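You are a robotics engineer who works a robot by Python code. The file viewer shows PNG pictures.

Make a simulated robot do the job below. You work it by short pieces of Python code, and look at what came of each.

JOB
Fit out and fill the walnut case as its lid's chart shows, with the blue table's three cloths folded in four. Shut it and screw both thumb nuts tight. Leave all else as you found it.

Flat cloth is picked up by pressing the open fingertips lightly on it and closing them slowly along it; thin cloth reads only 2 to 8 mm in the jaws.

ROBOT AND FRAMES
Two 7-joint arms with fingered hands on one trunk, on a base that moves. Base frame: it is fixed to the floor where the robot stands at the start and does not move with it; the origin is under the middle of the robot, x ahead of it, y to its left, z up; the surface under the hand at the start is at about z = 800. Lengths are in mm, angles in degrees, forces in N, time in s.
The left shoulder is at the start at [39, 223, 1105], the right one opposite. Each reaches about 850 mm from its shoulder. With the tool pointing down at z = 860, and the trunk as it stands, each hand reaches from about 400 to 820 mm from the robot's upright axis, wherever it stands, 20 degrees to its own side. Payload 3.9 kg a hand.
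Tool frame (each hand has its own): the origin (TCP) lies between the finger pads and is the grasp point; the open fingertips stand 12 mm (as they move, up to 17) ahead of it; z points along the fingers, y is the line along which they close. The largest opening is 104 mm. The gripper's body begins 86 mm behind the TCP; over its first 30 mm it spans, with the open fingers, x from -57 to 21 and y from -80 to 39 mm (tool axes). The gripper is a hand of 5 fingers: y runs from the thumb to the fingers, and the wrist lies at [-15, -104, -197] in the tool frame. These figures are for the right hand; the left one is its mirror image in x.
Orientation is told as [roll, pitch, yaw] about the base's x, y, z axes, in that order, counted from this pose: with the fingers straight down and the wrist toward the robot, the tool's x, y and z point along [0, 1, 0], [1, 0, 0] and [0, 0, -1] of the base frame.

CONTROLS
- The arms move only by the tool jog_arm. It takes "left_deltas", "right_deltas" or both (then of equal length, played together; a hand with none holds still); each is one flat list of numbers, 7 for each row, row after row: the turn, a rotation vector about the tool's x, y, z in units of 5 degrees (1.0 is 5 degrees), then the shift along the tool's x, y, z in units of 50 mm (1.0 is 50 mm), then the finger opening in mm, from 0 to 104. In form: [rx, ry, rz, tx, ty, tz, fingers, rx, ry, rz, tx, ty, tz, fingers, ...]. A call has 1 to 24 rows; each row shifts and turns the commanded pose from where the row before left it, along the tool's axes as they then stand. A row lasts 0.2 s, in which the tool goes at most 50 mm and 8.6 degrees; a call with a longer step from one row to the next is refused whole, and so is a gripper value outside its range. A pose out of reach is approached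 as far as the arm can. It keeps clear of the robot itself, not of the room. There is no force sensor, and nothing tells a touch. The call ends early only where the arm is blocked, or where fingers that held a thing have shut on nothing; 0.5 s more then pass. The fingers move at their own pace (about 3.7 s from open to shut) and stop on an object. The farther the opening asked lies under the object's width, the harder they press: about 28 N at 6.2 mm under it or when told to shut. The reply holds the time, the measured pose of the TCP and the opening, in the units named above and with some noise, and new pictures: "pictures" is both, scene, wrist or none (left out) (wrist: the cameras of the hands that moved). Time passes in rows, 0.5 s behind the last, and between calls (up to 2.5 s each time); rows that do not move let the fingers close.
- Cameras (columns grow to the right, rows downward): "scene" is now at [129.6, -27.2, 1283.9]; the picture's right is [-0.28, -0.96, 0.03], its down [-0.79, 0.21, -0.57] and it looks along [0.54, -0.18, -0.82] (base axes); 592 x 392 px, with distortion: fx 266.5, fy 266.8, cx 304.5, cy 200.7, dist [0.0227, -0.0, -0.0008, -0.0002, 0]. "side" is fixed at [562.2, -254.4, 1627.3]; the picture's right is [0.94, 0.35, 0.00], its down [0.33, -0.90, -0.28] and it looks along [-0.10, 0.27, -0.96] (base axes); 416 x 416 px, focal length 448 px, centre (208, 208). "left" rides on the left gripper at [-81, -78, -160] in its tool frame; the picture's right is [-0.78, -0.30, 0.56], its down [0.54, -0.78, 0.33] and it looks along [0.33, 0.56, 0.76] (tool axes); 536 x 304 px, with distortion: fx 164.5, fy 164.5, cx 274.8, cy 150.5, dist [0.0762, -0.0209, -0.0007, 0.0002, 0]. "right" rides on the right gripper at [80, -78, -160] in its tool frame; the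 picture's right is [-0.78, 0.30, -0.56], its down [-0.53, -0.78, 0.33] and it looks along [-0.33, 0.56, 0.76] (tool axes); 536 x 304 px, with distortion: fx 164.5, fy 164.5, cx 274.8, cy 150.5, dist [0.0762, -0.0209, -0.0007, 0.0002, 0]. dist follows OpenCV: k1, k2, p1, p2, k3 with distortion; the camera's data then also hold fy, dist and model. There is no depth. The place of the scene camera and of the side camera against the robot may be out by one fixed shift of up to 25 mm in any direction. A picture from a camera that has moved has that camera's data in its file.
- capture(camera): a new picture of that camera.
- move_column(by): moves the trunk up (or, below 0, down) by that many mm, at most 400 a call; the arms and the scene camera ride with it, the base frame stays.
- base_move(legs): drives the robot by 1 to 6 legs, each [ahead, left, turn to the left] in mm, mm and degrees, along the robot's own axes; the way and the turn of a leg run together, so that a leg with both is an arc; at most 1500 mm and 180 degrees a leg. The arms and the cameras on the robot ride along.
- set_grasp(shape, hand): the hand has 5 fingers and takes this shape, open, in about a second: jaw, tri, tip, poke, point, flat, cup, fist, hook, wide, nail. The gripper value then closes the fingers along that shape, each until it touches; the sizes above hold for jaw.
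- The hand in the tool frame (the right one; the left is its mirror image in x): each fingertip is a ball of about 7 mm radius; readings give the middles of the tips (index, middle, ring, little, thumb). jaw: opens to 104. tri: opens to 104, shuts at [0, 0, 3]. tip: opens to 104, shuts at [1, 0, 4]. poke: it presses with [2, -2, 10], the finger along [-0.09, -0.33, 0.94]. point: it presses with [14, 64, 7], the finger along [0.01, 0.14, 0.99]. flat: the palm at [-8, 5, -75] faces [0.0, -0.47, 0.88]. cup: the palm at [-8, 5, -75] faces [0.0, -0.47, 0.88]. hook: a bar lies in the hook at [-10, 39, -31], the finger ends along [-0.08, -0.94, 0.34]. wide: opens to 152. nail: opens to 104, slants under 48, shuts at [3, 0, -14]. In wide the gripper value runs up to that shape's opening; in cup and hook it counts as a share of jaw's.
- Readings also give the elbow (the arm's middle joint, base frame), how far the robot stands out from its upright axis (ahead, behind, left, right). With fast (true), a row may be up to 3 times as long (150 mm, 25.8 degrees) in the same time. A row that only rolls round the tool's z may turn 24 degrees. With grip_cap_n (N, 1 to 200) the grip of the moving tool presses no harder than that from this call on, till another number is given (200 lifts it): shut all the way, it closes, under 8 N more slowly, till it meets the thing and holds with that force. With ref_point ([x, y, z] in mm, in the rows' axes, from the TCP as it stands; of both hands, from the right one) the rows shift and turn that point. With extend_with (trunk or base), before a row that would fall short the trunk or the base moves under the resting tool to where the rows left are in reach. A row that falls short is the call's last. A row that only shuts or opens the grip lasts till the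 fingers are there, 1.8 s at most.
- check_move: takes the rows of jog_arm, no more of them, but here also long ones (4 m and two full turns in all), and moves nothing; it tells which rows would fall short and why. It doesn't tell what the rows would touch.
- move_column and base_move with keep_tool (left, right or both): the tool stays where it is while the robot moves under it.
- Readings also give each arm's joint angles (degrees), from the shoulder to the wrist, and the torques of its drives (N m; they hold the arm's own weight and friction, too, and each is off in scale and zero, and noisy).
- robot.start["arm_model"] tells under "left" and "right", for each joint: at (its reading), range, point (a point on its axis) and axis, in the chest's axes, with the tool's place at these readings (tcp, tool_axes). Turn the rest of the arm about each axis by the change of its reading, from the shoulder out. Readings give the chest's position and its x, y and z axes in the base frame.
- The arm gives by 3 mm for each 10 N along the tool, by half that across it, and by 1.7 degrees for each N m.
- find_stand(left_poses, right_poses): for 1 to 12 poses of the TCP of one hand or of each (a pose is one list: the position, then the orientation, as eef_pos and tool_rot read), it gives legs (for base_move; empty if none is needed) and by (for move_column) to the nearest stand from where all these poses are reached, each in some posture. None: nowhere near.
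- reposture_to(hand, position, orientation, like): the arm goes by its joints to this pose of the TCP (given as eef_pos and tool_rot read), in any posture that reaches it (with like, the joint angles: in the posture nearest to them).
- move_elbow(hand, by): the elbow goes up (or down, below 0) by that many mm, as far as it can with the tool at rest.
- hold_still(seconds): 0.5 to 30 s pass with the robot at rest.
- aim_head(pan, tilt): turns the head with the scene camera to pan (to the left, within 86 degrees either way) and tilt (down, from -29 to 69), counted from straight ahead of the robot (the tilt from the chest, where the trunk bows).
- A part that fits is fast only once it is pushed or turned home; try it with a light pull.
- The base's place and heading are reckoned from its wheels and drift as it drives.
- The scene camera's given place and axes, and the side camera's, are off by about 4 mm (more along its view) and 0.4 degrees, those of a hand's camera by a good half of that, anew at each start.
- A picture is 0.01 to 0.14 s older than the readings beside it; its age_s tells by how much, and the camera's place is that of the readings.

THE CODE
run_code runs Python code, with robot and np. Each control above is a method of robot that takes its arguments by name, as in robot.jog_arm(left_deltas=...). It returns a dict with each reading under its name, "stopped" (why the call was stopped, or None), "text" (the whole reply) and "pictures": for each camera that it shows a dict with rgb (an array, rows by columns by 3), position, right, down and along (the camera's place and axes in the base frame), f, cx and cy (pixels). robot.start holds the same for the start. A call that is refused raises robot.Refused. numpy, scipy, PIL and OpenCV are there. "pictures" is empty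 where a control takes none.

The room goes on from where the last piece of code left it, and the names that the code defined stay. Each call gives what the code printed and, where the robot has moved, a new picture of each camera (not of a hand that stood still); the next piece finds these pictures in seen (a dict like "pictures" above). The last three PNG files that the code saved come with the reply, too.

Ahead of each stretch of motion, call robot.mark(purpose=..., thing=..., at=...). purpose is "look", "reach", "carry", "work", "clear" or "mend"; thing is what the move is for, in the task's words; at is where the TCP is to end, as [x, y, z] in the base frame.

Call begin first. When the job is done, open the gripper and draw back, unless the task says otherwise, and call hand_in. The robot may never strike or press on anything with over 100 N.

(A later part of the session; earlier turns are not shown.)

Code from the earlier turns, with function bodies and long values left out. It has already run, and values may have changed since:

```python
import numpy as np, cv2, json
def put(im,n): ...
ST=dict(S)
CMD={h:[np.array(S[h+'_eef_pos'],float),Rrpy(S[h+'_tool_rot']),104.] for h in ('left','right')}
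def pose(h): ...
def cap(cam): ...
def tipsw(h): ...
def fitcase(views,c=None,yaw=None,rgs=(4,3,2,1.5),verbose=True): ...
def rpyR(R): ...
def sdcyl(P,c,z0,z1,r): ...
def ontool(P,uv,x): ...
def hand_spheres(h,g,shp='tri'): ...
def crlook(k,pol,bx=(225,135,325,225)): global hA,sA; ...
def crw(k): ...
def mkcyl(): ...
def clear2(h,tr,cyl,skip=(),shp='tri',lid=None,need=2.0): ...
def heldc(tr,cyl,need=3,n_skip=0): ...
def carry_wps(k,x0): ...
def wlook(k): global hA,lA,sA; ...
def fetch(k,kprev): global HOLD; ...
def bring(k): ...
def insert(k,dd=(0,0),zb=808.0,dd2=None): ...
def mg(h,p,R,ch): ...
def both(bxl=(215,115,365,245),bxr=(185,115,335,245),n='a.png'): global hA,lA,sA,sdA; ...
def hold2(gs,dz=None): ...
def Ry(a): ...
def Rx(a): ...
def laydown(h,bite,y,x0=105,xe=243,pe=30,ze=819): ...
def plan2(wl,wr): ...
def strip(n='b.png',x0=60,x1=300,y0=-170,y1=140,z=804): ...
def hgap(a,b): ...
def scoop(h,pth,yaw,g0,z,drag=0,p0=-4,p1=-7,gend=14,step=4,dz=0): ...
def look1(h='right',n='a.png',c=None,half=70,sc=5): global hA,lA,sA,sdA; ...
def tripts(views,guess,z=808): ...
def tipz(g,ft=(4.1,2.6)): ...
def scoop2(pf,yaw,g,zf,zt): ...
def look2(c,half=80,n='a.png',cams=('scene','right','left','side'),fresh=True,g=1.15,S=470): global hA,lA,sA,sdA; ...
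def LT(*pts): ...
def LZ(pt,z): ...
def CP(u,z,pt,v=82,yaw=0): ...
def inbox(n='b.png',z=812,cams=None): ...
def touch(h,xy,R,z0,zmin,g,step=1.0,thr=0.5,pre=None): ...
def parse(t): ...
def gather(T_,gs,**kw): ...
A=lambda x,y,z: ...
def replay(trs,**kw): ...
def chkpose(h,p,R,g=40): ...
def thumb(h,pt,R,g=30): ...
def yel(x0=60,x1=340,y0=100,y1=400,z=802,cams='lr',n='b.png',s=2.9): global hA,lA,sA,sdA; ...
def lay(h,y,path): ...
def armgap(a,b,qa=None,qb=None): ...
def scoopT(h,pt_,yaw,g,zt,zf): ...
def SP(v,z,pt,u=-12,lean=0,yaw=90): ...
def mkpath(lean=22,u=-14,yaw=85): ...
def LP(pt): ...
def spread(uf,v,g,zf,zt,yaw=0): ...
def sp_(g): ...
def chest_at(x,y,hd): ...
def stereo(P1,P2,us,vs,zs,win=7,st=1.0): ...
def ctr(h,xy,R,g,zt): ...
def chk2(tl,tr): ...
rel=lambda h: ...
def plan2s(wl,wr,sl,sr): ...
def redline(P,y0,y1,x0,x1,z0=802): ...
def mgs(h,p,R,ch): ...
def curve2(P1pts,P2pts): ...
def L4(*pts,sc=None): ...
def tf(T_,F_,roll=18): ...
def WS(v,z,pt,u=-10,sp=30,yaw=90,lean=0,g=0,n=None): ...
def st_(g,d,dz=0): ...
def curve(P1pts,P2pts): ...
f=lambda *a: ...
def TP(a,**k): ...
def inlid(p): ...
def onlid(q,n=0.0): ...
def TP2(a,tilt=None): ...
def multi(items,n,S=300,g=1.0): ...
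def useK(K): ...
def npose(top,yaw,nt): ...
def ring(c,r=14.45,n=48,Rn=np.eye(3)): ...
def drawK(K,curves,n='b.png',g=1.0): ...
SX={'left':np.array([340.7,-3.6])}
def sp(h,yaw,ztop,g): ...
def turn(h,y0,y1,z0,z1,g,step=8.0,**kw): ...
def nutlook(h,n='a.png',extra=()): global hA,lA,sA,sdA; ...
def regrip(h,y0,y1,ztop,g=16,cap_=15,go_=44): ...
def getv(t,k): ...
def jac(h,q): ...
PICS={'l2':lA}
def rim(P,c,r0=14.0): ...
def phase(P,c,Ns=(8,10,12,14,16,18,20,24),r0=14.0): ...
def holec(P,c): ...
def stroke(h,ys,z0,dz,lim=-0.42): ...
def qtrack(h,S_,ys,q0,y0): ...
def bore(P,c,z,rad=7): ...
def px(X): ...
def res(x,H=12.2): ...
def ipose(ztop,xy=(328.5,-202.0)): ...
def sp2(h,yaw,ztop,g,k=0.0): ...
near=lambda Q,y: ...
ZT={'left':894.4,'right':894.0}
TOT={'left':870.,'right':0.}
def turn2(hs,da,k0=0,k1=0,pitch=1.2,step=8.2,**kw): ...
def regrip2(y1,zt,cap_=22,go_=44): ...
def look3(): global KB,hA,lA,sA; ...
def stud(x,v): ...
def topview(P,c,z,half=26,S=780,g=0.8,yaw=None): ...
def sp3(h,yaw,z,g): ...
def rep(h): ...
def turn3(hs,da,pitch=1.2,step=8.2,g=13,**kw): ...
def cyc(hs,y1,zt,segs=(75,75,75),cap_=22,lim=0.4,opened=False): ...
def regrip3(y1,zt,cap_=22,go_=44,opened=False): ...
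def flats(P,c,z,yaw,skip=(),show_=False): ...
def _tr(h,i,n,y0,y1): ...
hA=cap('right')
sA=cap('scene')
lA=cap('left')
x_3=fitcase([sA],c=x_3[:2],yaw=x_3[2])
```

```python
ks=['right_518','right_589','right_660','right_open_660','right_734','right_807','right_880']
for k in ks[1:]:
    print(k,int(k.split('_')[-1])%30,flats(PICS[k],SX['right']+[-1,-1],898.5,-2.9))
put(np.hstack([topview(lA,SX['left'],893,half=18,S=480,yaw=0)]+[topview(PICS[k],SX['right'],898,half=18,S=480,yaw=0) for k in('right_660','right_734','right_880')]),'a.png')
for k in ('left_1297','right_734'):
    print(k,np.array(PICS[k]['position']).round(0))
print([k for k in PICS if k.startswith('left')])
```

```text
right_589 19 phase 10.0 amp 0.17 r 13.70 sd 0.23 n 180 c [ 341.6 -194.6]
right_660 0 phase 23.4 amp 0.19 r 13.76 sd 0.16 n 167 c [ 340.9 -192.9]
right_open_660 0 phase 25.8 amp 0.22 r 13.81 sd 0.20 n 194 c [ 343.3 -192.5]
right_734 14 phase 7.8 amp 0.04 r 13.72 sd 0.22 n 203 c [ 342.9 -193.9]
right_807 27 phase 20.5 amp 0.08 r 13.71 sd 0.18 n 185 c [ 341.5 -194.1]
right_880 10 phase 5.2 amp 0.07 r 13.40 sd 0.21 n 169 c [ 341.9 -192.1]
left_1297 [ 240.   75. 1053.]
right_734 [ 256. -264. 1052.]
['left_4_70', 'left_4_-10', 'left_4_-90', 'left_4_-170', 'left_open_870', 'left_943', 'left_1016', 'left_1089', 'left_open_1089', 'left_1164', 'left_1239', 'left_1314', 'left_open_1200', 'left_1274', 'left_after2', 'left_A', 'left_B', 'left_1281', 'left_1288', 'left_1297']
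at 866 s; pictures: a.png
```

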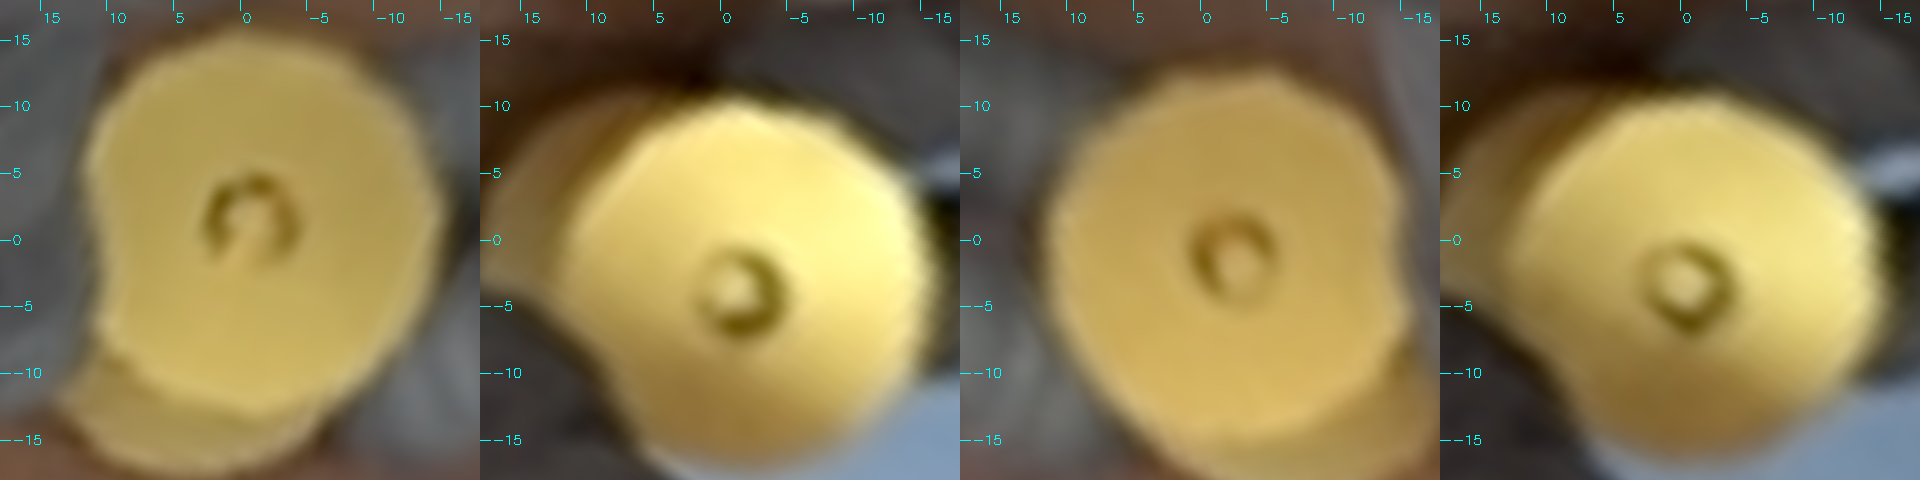

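```python
def thumbx(h): return ST[h+'_fingertips'][4][0]
def segs_(segs,z=898,lim=-4.2,**kw):
    for da in segs:
        r,m=turn3(('right',),da,**kw)
        print('    exp %.0f'%((TOT['right']-6)%30),flats(PICS['right_%d'%TOT['right']],SX['right']+[-1,-1],z,-2.9))
        if r['stopped'] or ST['right_finger_gap']<18 or thumbx('right')<lim or m['right']>0.42:
            print('stop',r['stopped'],m); return False
    return True
SX['right']=np.array([343.9,-191.9])
robot.mark(purpose='work',thing='right thumb nut',at=[343.9,-191.9,891.5])
r=regrip3({'right':158},{'right':891.6},22)
if not r['stopped'] and 18<ST['right_finger_gap']<25:
    print(segs_((74,56,45,45)))
rep('left')
hA=cap('right'); sA=cap('scene'); lA=cap('left')
x_3=fitcase([sA],c=x_3[:2],yaw=x_3[2])
KB=multi([(lA,[*SX['left'],888],28),(hA,[*SX['right'],888],28),(PICS['right_open_880'],[*SX['right'],888],28)],'a.png',S=640)
```

```text
bias right [ 2.1 -0.5  3.1]
 right yaw 158 tot 880 z 891.6/892.4 off [ 0.2 -0.1] rot [-0.1, 0.4, 158.0] gap 23.2 tipz [889.  889.2 889.8] tips [[9.4, 18.8], [-8.6, 18.1], [0.5, -16.1]] tq1 14.7 tq7 0.00
 right yaw 84 tot 954 z 891.4/892.4 off [-1.  -0.4] rot [-0.2, 0.5, 84.2] gap 22.7 tipz [889.7 889.  889.8] tips [[8.2, 17.5], [-9.9, 17.9], [0.5, -16.1]] tq1 13.0 tq7 -0.15
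    exp 18 phase 16.6 amp 0.14 r 13.71 sd 0.18 n 202 c [ 343.3 -193.3]
 right yaw 28 tot 1010 z 891.2/892.5 off [-0.8  0.7] rot [0.0, 0.0, 28.2] gap 20.4 tipz [890.1 888.8 889.8] tips [[8.1, 17.2], [-7.7, 16.9], [0.5, -16.1]] tq1 10.4 tq7 -0.12
    exp 14 phase 16.1 amp 0.03 r 13.68 sd 0.14 n 184 c [ 342.1 -193.7]
 right yaw -17 tot 1055 z 891.0/892.5 off [0.  0.9] rot [0.5, -0.1, -16.8] gap 20.0 tipz [888.4 888.8 890.6] tips [[7.5, 15.7], [-7.7, 16.9], [0.8, -16.5]] tq1 11.5 tq7 0.00
    exp 30 phase 0.4 amp 0.10 r 13.63 sd 0.34 n 179 c [ 341.6 -193.3]
 right yaw -62 tot 1100 z 890.9/892.4 off [0.1 0.5] rot [0.1, 0.5, -62.0] gap 20.1 tipz [887.5 888.6 890.6] tips [[8.7, 17.1], [-9.2, 16.6], [0.8, -16.5]] tq1 13.0 tq7 -0.06
    exp 14 phase 9.5 amp 0.07 r 13.70 sd 0.15 n 173 c [ 341.5 -192.1]
True
 left yaw -84 tot 1297 z 890.1/890.5 off [-0.5 -0. ] rot [-0.1, 2.4, -83.7] gap 22.2 tipz [885.9 886.6 890.4] tips [[-8.6, 18.3], [8.9, 18.2], [-0.7, -15.0]] tq1 16.7 tq7 -0.27
case [458.61, -97.47, -3.12] [39] px 0.23
at 881 s; pictures: scene, side, a.png
```

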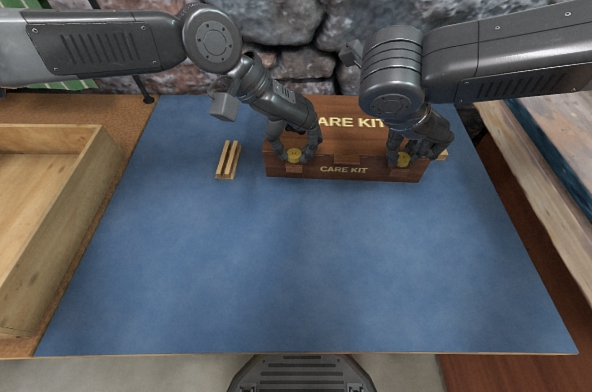

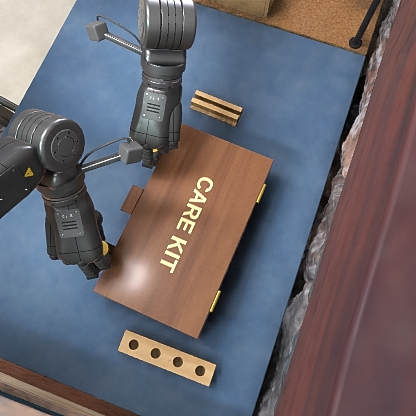

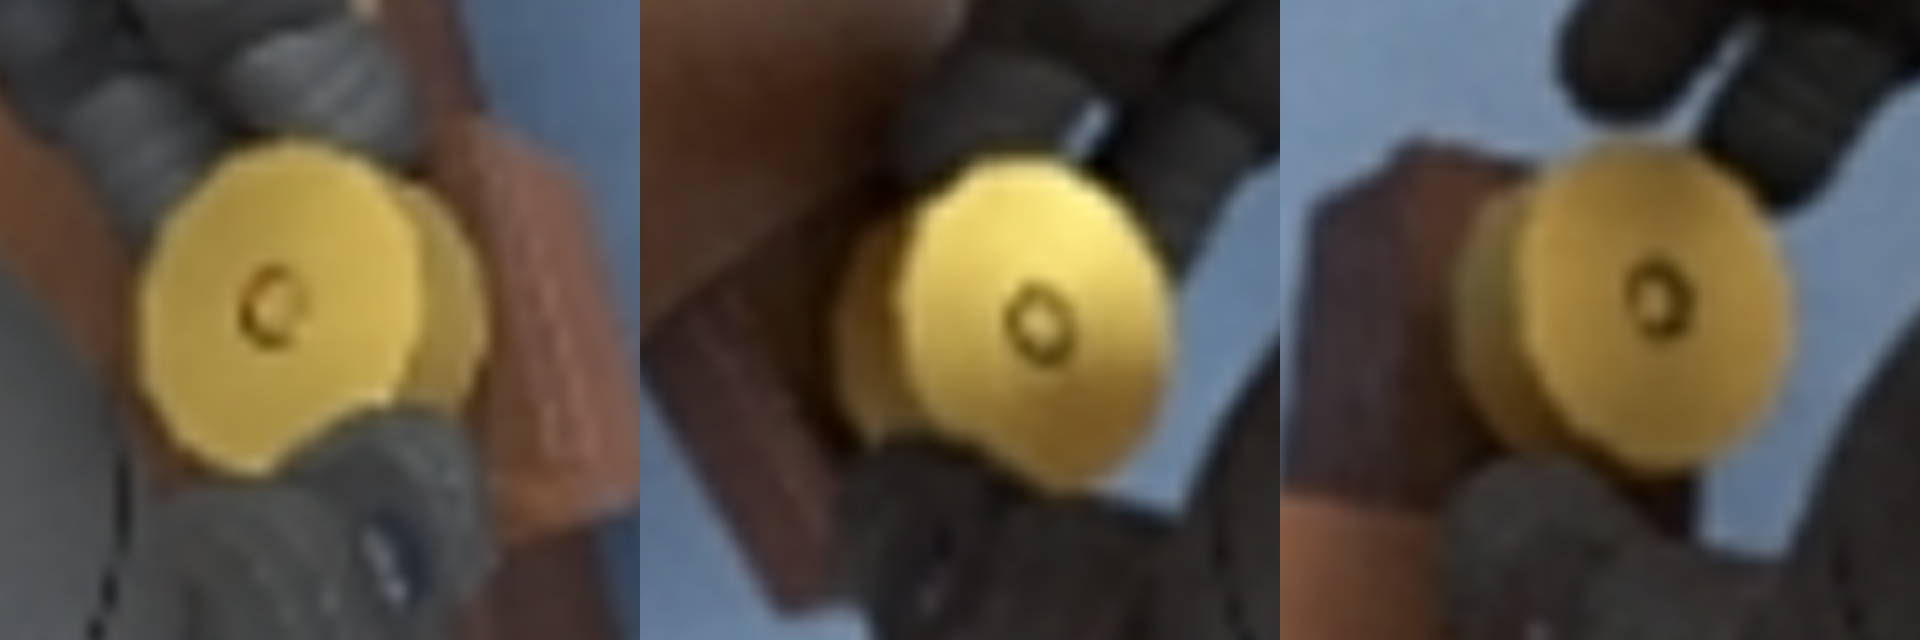

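```python
robot.mark(purpose='work',thing='right thumb nut',at=[343.9,-191.9,890.5])
r=regrip3({'right':158},{'right':890.3},22)
if not r['stopped'] and 18<ST['right_finger_gap']<25:
    print(segs_((36,20,20,20),z=897,lim=-3.2))
rep('left')
hA=cap('right'); sA=cap('scene'); lA=cap('left')
x_3=fitcase([sA],c=x_3[:2],yaw=x_3[2])
KB=multi([(lA,[*SX['left'],888],28),(hA,[*SX['right'],888],28),(PICS['right_open_1100'],[*SX['right'],888],28)],'a.png',S=640)
```

```text
bias right [ 2.4 -0.7  4.4]
 right yaw 158 tot 1100 z 890.3/891.3 off [ 0.4 -0.5] rot [-0.3, 0.5, 158.0] gap 22.6 tipz [888.6 888.8 889.9] tips [[8.6, 17.6], [-10.6, 18.3], [0.4, -15.8]] tq1 13.8 tq7 -0.08
 right yaw 122 tot 1136 z 890.2/891.2 off [-1.3 -1.3] rot [0.0, 0.5, 122.3] gap 22.0 tipz [888.3 888.4 889. ] tips [[9.7, 16.7], [-8.6, 17.8], [-1.3, -16.0]] tq1 13.0 tq7 -0.13
    exp 20 phase 14.3 amp 0.08 r 13.75 sd 0.16 n 177 c [ 343.6 -192.7]
 right yaw 102 tot 1156 z 890.1/891.2 off [-1.9 -0.7] rot [-0.1, 0.6, 102.5] gap 22.2 tipz [887.7 888.4 889.1] tips [[9.6, 15.8], [-8.6, 17.8], [-1.3, -16.0]] tq1 12.8 tq7 0.01
    exp 10 phase 1.1 amp 0.11 r 13.84 sd 0.14 n 205 c [ 343.7 -193.2]
 right yaw 82 tot 1176 z 890.0/891.1 off [-2.6  0.1] rot [0.2, 0.3, 82.7] gap 22.2 tipz [887.8 888.4 890.2] tips [[9.6, 15.8], [-8.7, 19.4], [0.6, -15.7]] tq1 12.2 tq7 0.09
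    exp 0 phase 15.6 amp 0.09 r 13.79 sd 0.16 n 203 c [ 343.5 -193.2]
 right yaw 62 tot 1196 z 890.0/891.2 off [-2.8  0.9] rot [0.2, 0.3, 62.9] gap 21.4 tipz [888.1 887.9 889.3] tips [[8.8, 15.4], [-7.3, 18.5], [-3.0, -16.3]] tq1 11.4 tq7 0.18
    exp 20 phase 21.3 amp 0.17 r 13.78 sd 0.12 n 194 c [ 343.3 -193.7]
True
 left yaw -84 tot 1297 z 890.1/890.6 off [-0.5 -0.1] rot [0.0, 2.5, -83.7] gap 22.0 tipz [885.8 886.7 889. ] tips [[-8.0, 16.9], [8.9, 18.2], [-1.1, -15.8]] tq1 16.4 tq7 -0.16
case [458.68, -97.41, -3.22] [41] px 0.24
at 892 s; pictures: scene, right, side, a.png
```

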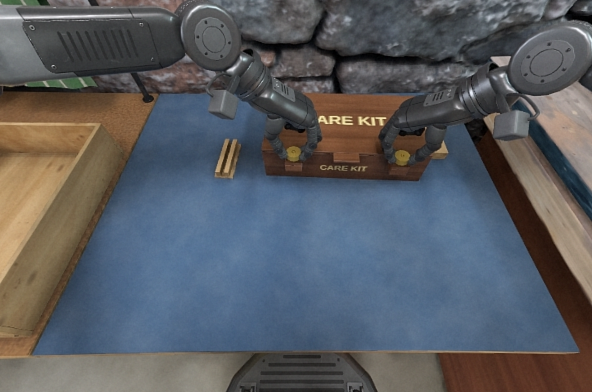

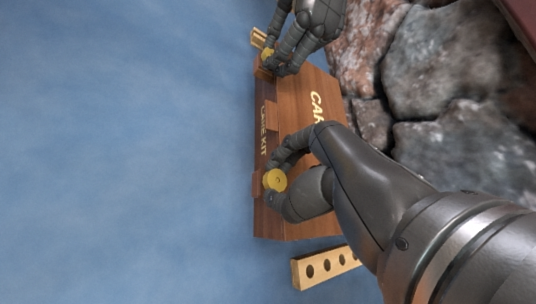

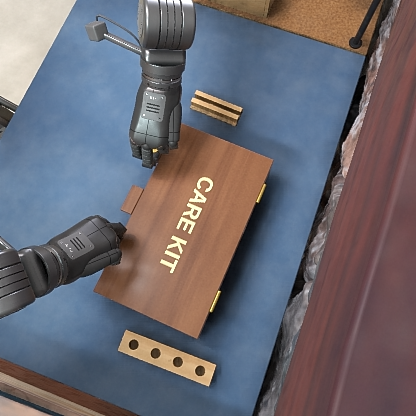

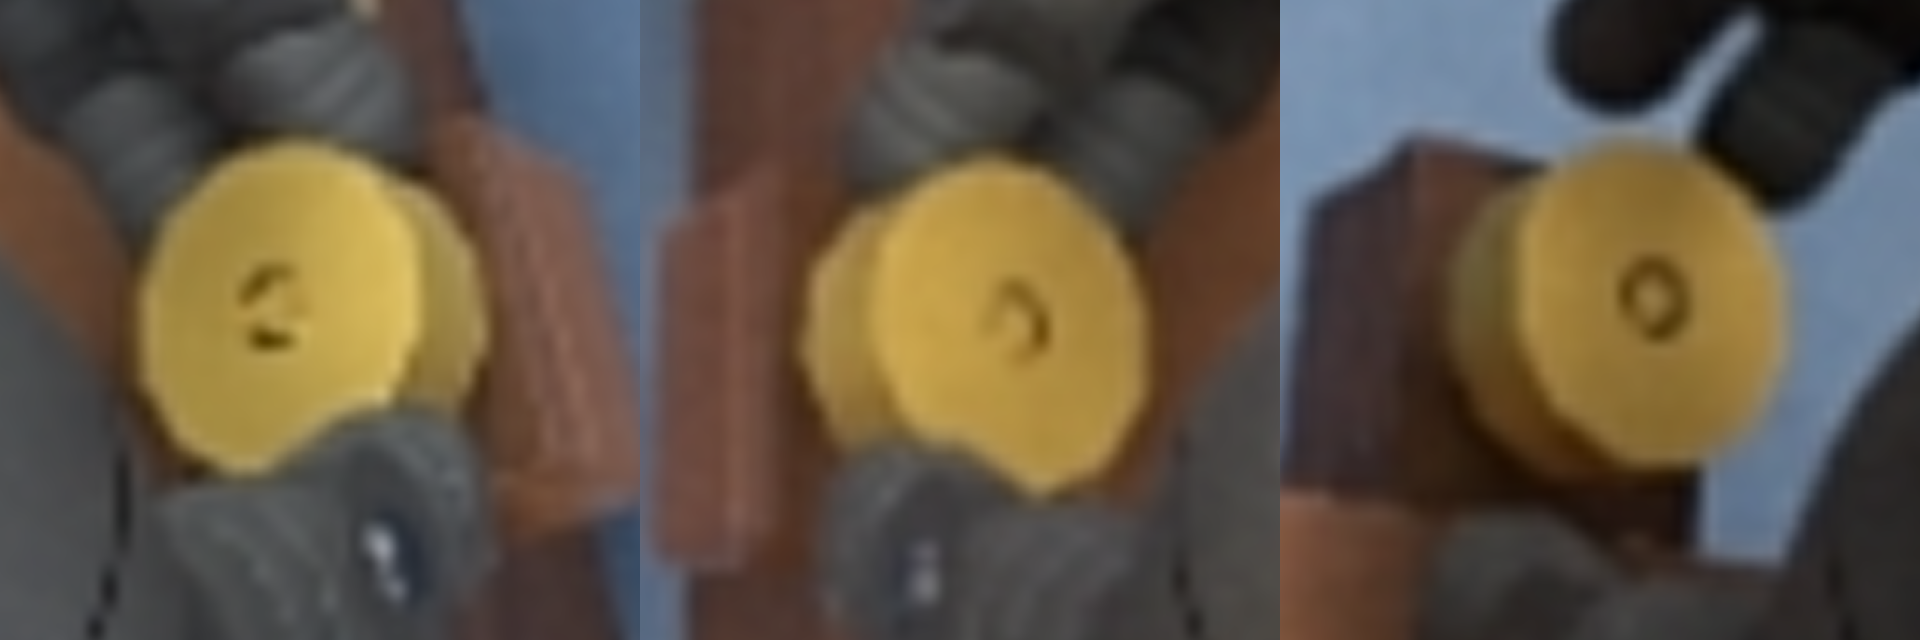

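```python
robot.mark(purpose='work',thing='right thumb nut',at=[343.9,-191.9,890.5])
print(segs_((8,8),z=897,lim=-6.0,grip_cap_n=200))
rep('left')
hA=cap('right'); sA=cap('scene'); lA=cap('left')
x_3=fitcase([sA],c=x_3[:2],yaw=x_3[2])
KB=multi([(lA,[*SX['left'],888],28),(hA,[*SX['right'],888],28),(sA,[*SX['right'],888],28)],'a.png',S=640)
```

```text
right yaw 54 tot 1204 z 890.0/891.1 off [-2.9  0.8] rot [0.1, 0.2, 55.0] gap 20.7 tipz [888.  887.3 889.4] tips [[8.8, 15.4], [-9.3, 18.2], [-2.3, -15.0]] tq1 11.4 tq7 0.21
    exp 28 phase 30.0 amp 0.21 r 13.81 sd 0.16 n 196 c [ 343.  -193.8]
 right yaw 46 tot 1212 z 889.9/891.0 off [-3.   1.2] rot [0.2, 0.4, 47.0] gap 20.4 tipz [887.3 887.9 889.4] tips [[9.7, 14.2], [-8.0, 18.2], [-3.3, -15.5]] tq1 11.0 tq7 0.37
    exp 6 phase 1.1 amp 0.14 r 13.79 sd 0.12 n 201 c [ 343.  -193.8]
True
 left yaw -84 tot 1297 z 890.1/890.6 off [-0.3 -0.1] rot [0.0, 2.5, -83.7] gap 21.9 tipz [885.8 886.7 889. ] tips [[-8.0, 16.9], [8.9, 18.2], [-1.1, -15.8]] tq1 16.9 tq7 -0.16
case [458.89, -97.29, -3.14] [42] px 0.23
at 894 s; pictures: scene, right, side, a.png
```

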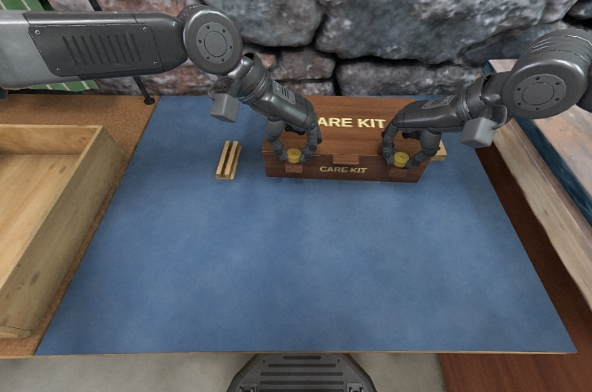

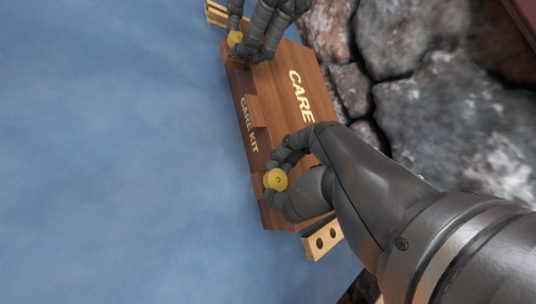

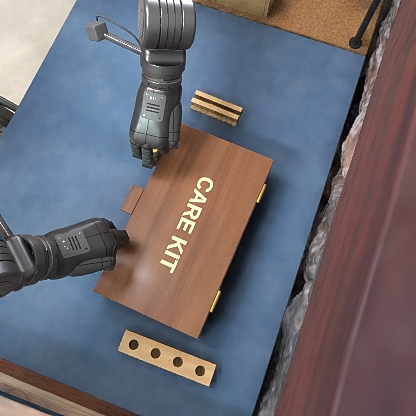

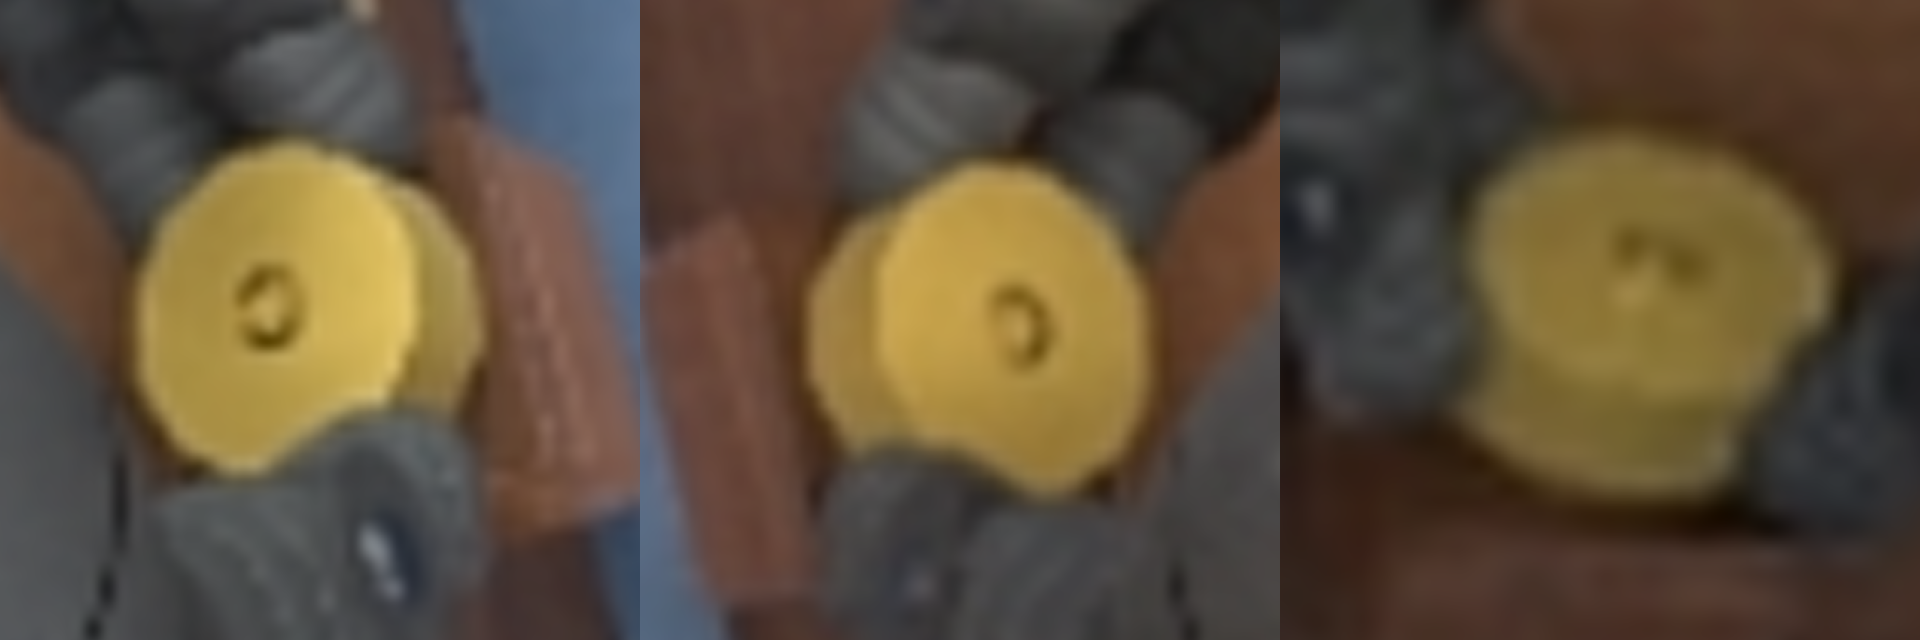

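```python
robot.mark(purpose='work',thing='right thumb nut',at=[343.9,-191.9,890.5])
for i in range(2):
    r,m=turn3(('right',),7,grip_cap_n=200)
    print(flats(PICS['right_%d'%TOT['right']],SX['right']+[-1,-1],897,-2.9))
    if r['stopped'] or thumbx('right')<-5.5 or ST['right_finger_gap']<18.5: break
rep('left')
hA=cap('right'); sA=cap('scene'); lA=cap('left')
x_3=fitcase([sA],c=x_3[:2],yaw=x_3[2])
KB=multi([(lA,[*SX['left'],888],28),(hA,[*SX['right'],888],28),(sA,[*SX['right'],888],28)],'a.png',S=640)
```

```text
right yaw 39 tot 1219 z 889.9/890.2 off [2.7 5. ] rot [0.1, -0.2, 39.9] gap 15.9 tipz [888.5 888.6 900. ] tips [[7.9, 10.9], [-8.6, 12.4], [15.3, 10.9]] tq1 10.8 tq7 -0.19
phase 10.3 amp 0.06 r 14.09 sd 0.23 n 86 c [ 338.2 -193.8]
 left yaw -84 tot 1297 z 890.1/890.7 off [-0.3 -1.4] rot [-0.3, 2.3, -83.8] gap 21.8 tipz [885.9 887.2 890.4] tips [[-7.7, 18.5], [9.0, 18.5], [-0.7, -15.3]] tq1 17.0 tq7 -0.40
case [459.39, -98.87, -2.9] [43] px 0.21
at 894 s; pictures: scene, right, side, a.png
```

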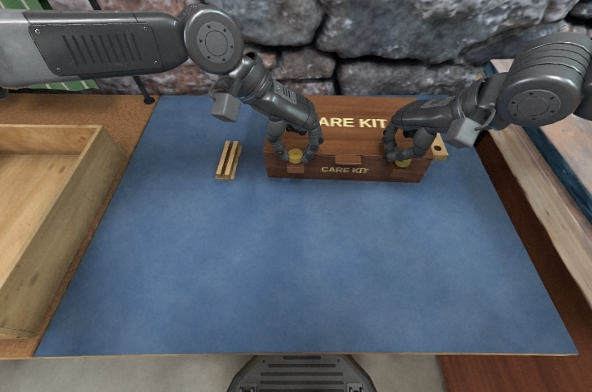

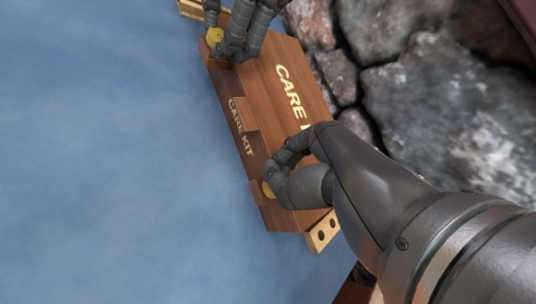

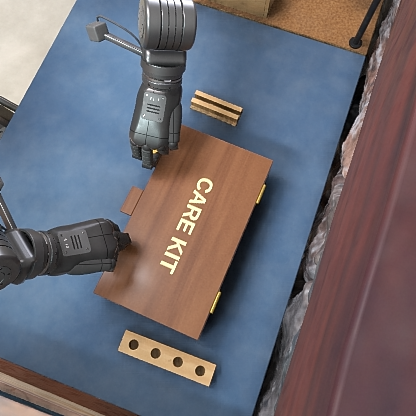

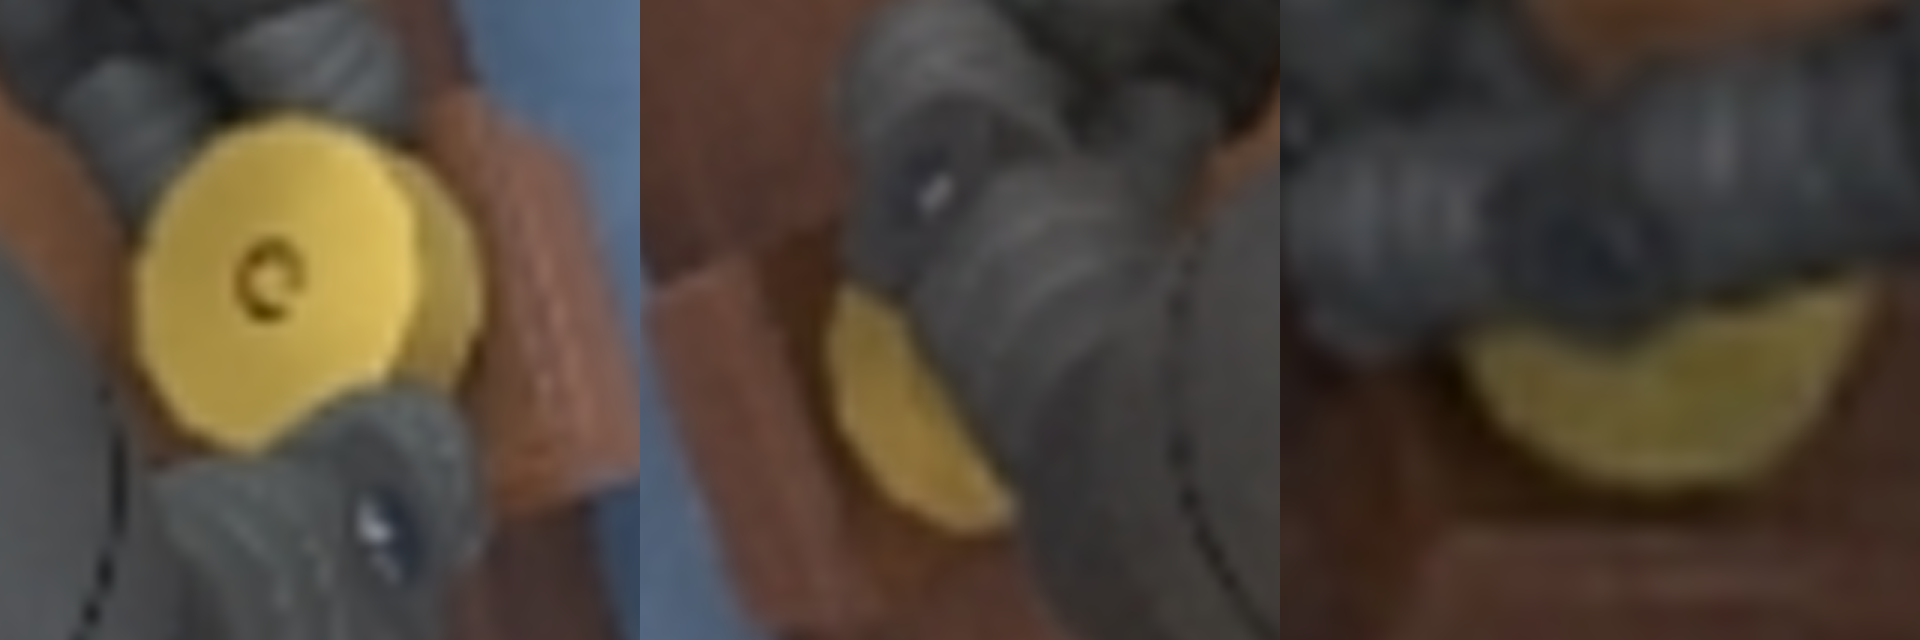

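```python
robot.mark(purpose='clear',thing='right thumb nut',at=[347,-189,915])
p,R,g=CMD['right']; ty=R[:,1]
print(p,pose('right')[0],ty)
tr=[(p+ty*5+[0,0,1.5],R,13),(p+ty*8+[0,0,7],R,13),(p+ty*8+[0,0,15],R,13),(p+ty*5+[0,0,22],R,16),(p+ty*2+[0,0,24],R,24),(p+[0,0,24],R,32),(p+[0,0,24],R,40),(p+[0,0,24],R,44)]
r=replay({'right':tr},grip_cap_n=22); print(r['stopped'])
rep('right'); rep('left')
hA=cap('right'); sA=cap('scene'); lA=cap('left'); PICS['right_after1']=hA
x_3=fitcase([sA],c=x_3[:2],yaw=x_3[2])
for z in (896,897,898): print(flats(hA,SX['right']+[0,-2],z,x_3[2]))
KB=multi([(lA,[*SX['left'],888],28),(hA,[*SX['right'],888],28),(sA,[*SX['right'],888],28)],'a.png',S=640)
```

```text
[ 340.4 -192.4  885.9] [ 345.5 -188.1  890.2] [ 0.8  0.6 -0. ]
STOPPED: stopped in row 1 (right hand): the held thing left the tool; the commanded pose is now the measured one
t: 895.3
left_eef_pos: [351.8, 8.6, 890.8]
left_tool_rot: [-0.1, 2.1, -83.4]
left_finger_gap: 21.7
left_shape: tri
left_fingertips: [[-7.7, 18.5, 4.1], [9.0, 18.5, 2.7], [24.7, -4.0, -65.5], [37.2, -4.7, -70.7], [-0.7, -15.3, 0.9]]
left_joint angles: [103.1, 29.8, -102.1, 94.1, 110.8, -48.9, -26.6]
left_joint torques: [16.63, -0.39, 7.34, -0.44, 0.13, 1.24, -0.19]
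left_elbow: [203.0, 365.0, 1137.0]
right_eef_pos: [343.6, -185.3, 894.2]
right_tool_rot: [0.3, -0.3, 39.4]
right_finger_gap: 13.8
right_shape: tri
right_fingertips: [[8.6, 14.0, 4.5], [-9.5, 14.4, 4.7], [-25.0, -6.7, -55.5], [-35.4, 
None
 right yaw 39 tot 1219 z 889.9/909.4 off [-1.5 -1.1] rot [-0.1, 0.5, 39.0] gap 42.4 tipz [905.4 905.2 906.3] tips [[8.2, 29.0], [-9.2, 29.0], [0.7, -28.9]] tq1 10.7 tq7 -0.02
 left yaw -84 tot 1297 z 890.1/890.9 off [-0.5 -2.2] rot [-0.1, 2.2, -83.4] gap 21.1 tipz [886.7 886.8 889.4] tips [[-8.8, 17.7], [9.6, 17.9], [-1.0, -15.2]] tq1 16.5 tq7 -0.25
case [458.88, -99.36, -2.84] [43] px 0.22
phase 2.1 amp 0.12 r 13.89 sd 0.13 n 200 c [ 344.1 -197.1]
phase 2.4 amp 0.12 r 13.81 sd 0.13 n 203 c [ 343.5 -197. ]
phase 2.3 amp 0.11 r 13.73 sd 0.13 n 202 c [ 342.8 -196.9]
at 898 s; pictures: scene, right, side, a.png
```

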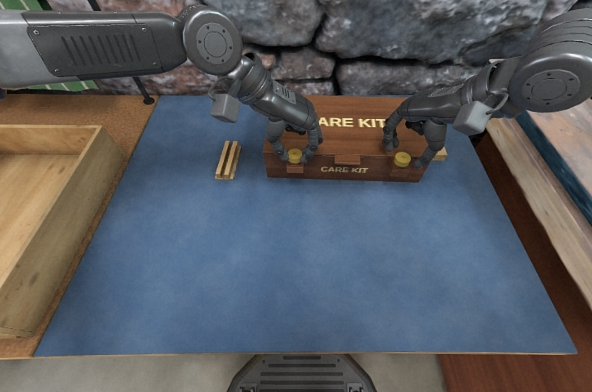

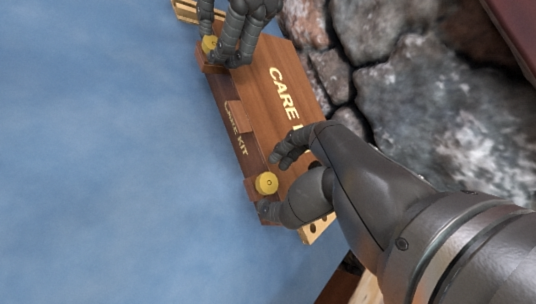

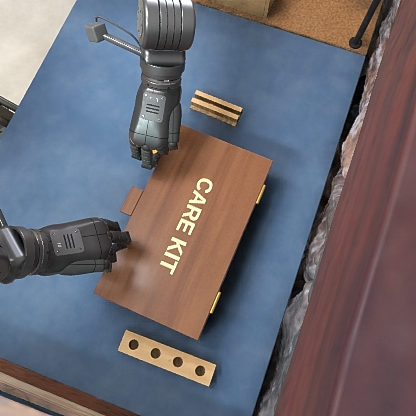

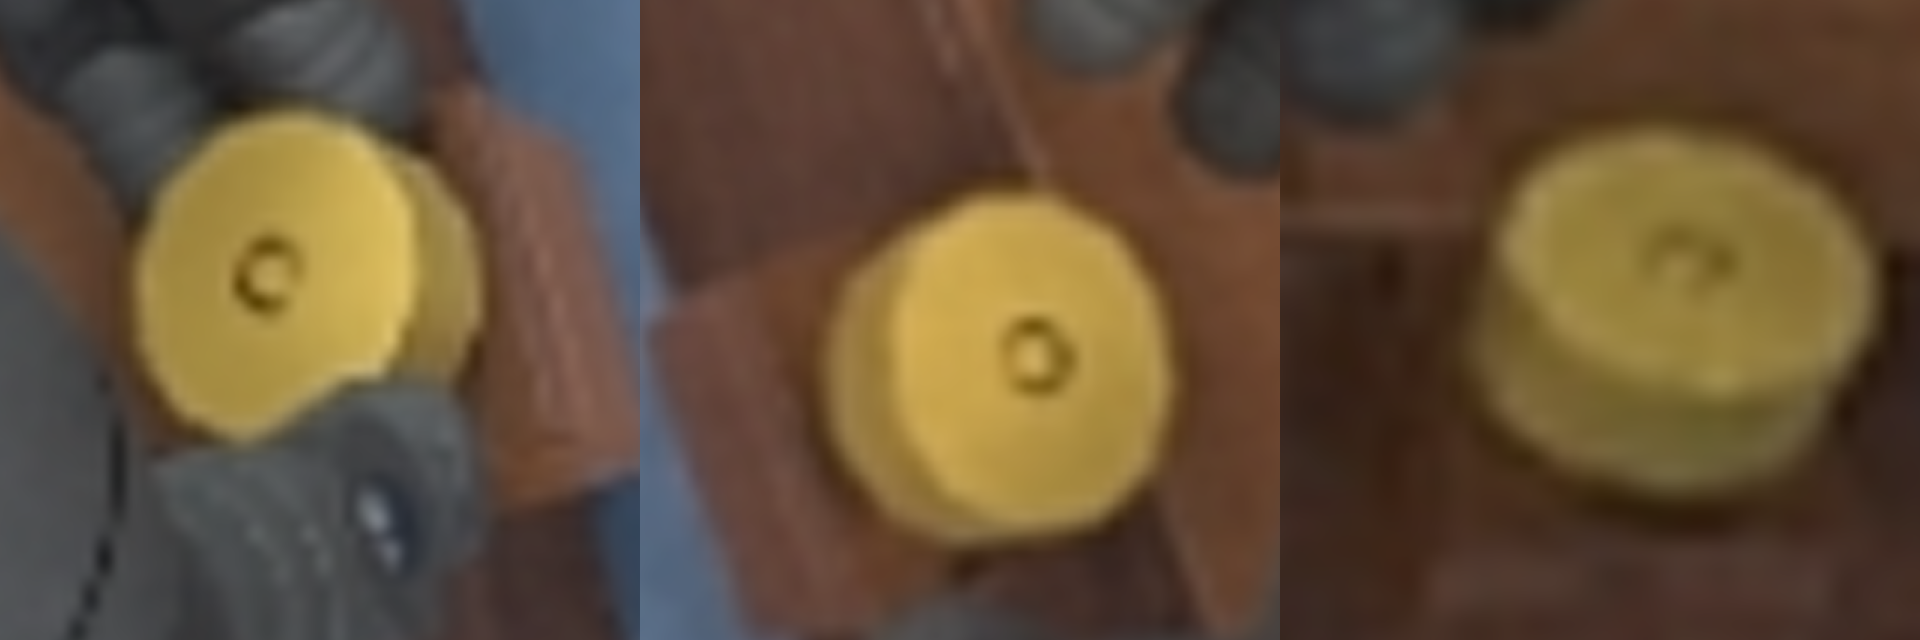

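```python
import re
def nutc(P,z,guess):
    # centre of the yellow blob nearest to the guess, put on the plane z
    s=flats(P,guess,z,0); c=np.array([float(v) for v in re.search(r'c \[(.*)\]',s).group(1).split()]); return c
for k,yaw in (('left_open_870',-3.1),('left_943',-3.1),('left_1016',-3.1),('left_1089',-3.1),('left_open_1089',-3.1),('left_1164',-3.1),('left_open_1200',-3.1),('left_after2',1.5),('left_A',1.5),('left_B',1.5),('left_1281',1.5),('left_1288',1.5),('left_1297',1.5)):
    P=PICS[k]; best=None
    for gx in np.arange(316,346,4):
        for gy in np.arange(-14,6,4):
            try: s=flats(P,(gx,gy),893.5,yaw)
            except Exception: continue
            m=re.search(r'r ([\d.]+) sd ([\d.]+) n (\d+)',s); r_,sd,n_=float(m.group(1)),float(m.group(2)),int(m.group(3))
            sc=sd+abs(r_-13.8)*0.3+(240-n_)/300
            if np.isfinite(sc) and (best is None or sc<best[0]): best=(sc,s)
    t=re.search(r'(\d{3,4})',k); print(k,(int(t.group(1))%30 if t else ''),best[1])
print('now',flats(lA,SX['left']+[0,-2],893,x_3[2]))
```

```text
numpy/_core/_methods.py:222: RuntimeWarning: Degrees of freedom <= 0 for slice
  ret = _var(a, axis=axis, dtype=dtype, out=out, ddof=ddof,
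numpy/_core/_methods.py:180: RuntimeWarning: invalid value encountered in divide
  arrmean = um.true_divide(arrmean, div, out=arrmean,
numpy/_core/_methods.py:214: RuntimeWarning: invalid value encountered in scalar divide
  ret = ret.dtype.type(ret / rcount)
Traceback (most recent call last):
  File "code389", line 11, in <module>
    m=re.search(r'r ([\d.]+) sd ([\d.]+) n (\d+)',s); r_,sd,n_=float(m.group(1)),float(m.group(2)),int(m.group(3))
                                                                     ^^^^^^^
AttributeError: 'NoneType' object has no attribute 'group'
at 898 s; pictures: none, as the robot has not moved
```

```python
import warnings
def bestflats(P,xs,ys,z,yaw):
    best=(9,'none')
    for gx in xs:
        for gy in ys:
            with warnings.catch_warnings():
                warnings.simplefilter('ignore')
                try: s=flats(P,(gx,gy),z,yaw)
                except Exception: continue
            m=re.search(r' r ([\d.]+) sd ([\d.]+) n (\d+)',s)
            if not m: continue
            r_,sd,n_=float(m.group(1)),float(m.group(2)),int(m.group(3)); sc=sd+abs(r_-13.8)*0.3+(240-n_)/300
            if sc<best[0]: best=(sc,s)
    return best[1]
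for k,yaw in (('left_open_870',-3.1),('left_943',-3.1),('left_1016',-3.1),('left_1089',-3.1),('left_open_1089',-3.1),('left_1164',-3.1),('left_open_1200',-3.1),('left_after2',1.5),('left_A',1.5),('left_B',1.5),('left_1281',1.5),('left_1288',1.5),('left_1297',1.5)):
    t=re.search(r'(\d{3,4})',k); print(k,(int(t.group(1))%30 if t else ''),bestflats(PICS[k],np.arange(316,350,3),np.arange(-16,6,3),893.5,yaw))
print('now',flats(lA,SX['left']+[0,-2],893,x_3[2]))
```

```text
left_open_870 0 phase 6.8 amp 0.17 r 14.17 sd 0.12 n 232 c [340.1  -2.5]
left_943 13 phase 26.6 amp 0.12 r 13.74 sd 0.19 n 199 c [341.3  -3.5]
left_1016 26 phase 1.2 amp 0.02 r 13.80 sd 0.14 n 200 c [340.2  -4.2]
left_1089 9 phase 19.6 amp 0.06 r 13.83 sd 0.46 n 155 c [339.4  -3.3]
left_open_1089 9 phase 21.8 amp 0.06 r 13.98 sd 0.14 n 218 c [340.4  -2.3]
left_1164 24 phase 5.6 amp 0.14 r 13.64 sd 0.32 n 174 c [341.3  -3.1]
left_open_1200 0 phase 23.2 amp 0.07 r 14.03 sd 0.12 n 219 c [343.6   3.7]
left_after2  phase 27.2 amp 0.05 r 13.83 sd 0.14 n 206 c [319.7   0.9]
left_A  phase 4.5 amp 0.05 r 13.88 sd 0.16 n 234 c [320.4   0.3]
left_B  phase 22.9 amp 0.06 r 13.88 sd 0.13 n 205 c [320.3   0.6]
left_1281 21 phase 26.3 amp 0.08 r 13.80 sd 0.15 n 202 c [320.1   0.4]
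left_1288 28 phase 27.5 amp 0.07 r 13.69 sd 0.19 n 196 c [320.2   0.1]
left_1297 7 phase 24.7 amp 0.11 r 13.58 sd 0.21 n 207 c [320.   -0.1]
now phase 22.3 amp 0.16 r 13.90 sd 0.20 n 203 c [354.3   5.3]
at 898 s; pictures: none, as the robot has not moved
```

```python
SX['left']=np.array([353.1,8.0])
robot.mark(purpose='work',thing='left thumb nut',at=[353.1,8.0,890])
ZT['left']=889.6
for da in (10,8,7):
    r,m=turn3(('left',),da,grip_cap_n=200)
    P=PICS['left_%d'%TOT['left']]
    print(flats(P,SX['left']+[1,-2],893,x_3[2]))
    if r['stopped'] or thumbx('left')<-6.5 or ST['left_finger_gap']<18.5 or tipsw('left')[4,2]>891: break
hA=cap('right'); sA=cap('scene'); lA=cap('left')
x_3=fitcase([sA],c=x_3[:2],yaw=x_3[2])
KB=multi([(lA,[*SX['left'],888],28),(hA,[*SX['right'],888],28),(sA,[*SX['left'],888],28)],'a.png',S=640)
```

```text
left yaw -94 tot 1307 z 889.6/890.7 off [-0.2 -0.6] rot [0.0, 1.9, -93.3] gap 21.4 tipz [885.6 886.7 889.1] tips [[-7.5, 17.7], [9.6, 17.9], [-1.0, -15.2]] tq1 14.8 tq7 -0.25
phase 28.3 amp 0.18 r 13.83 sd 0.28 n 203 c [354.    5.1]
 left yaw -102 tot 1315 z 889.5/890.8 off [ 0.4 -1.1] rot [0.0, 1.9, -101.0] gap 21.4 tipz [885.7 885.8 889.7] tips [[-7.5, 17.7], [9.3, 17.3], [-4.2, -14.9]] tq1 14.4 tq7 -0.28
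phase 0.9 amp 0.23 r 13.73 sd 0.38 n 214 c [353.8   5. ]
 left yaw -109 tot 1322 z 889.5/890.8 off [ 0.3 -1.1] rot [0.1, 1.8, -108.0] gap 21.4 tipz [885.7 887.1 889. ] tips [[-7.5, 17.7], [10.6, 16.8], [-5.3, -14.2]] tq1 15.0 tq7 -0.25
phase 29.5 amp 0.07 r 13.50 sd 0.42 n 222 c [353.4   4.7]
case [458.87, -98.89, -2.94] [46] px 0.24
at 900 s; pictures: scene, left, side, a.png
```

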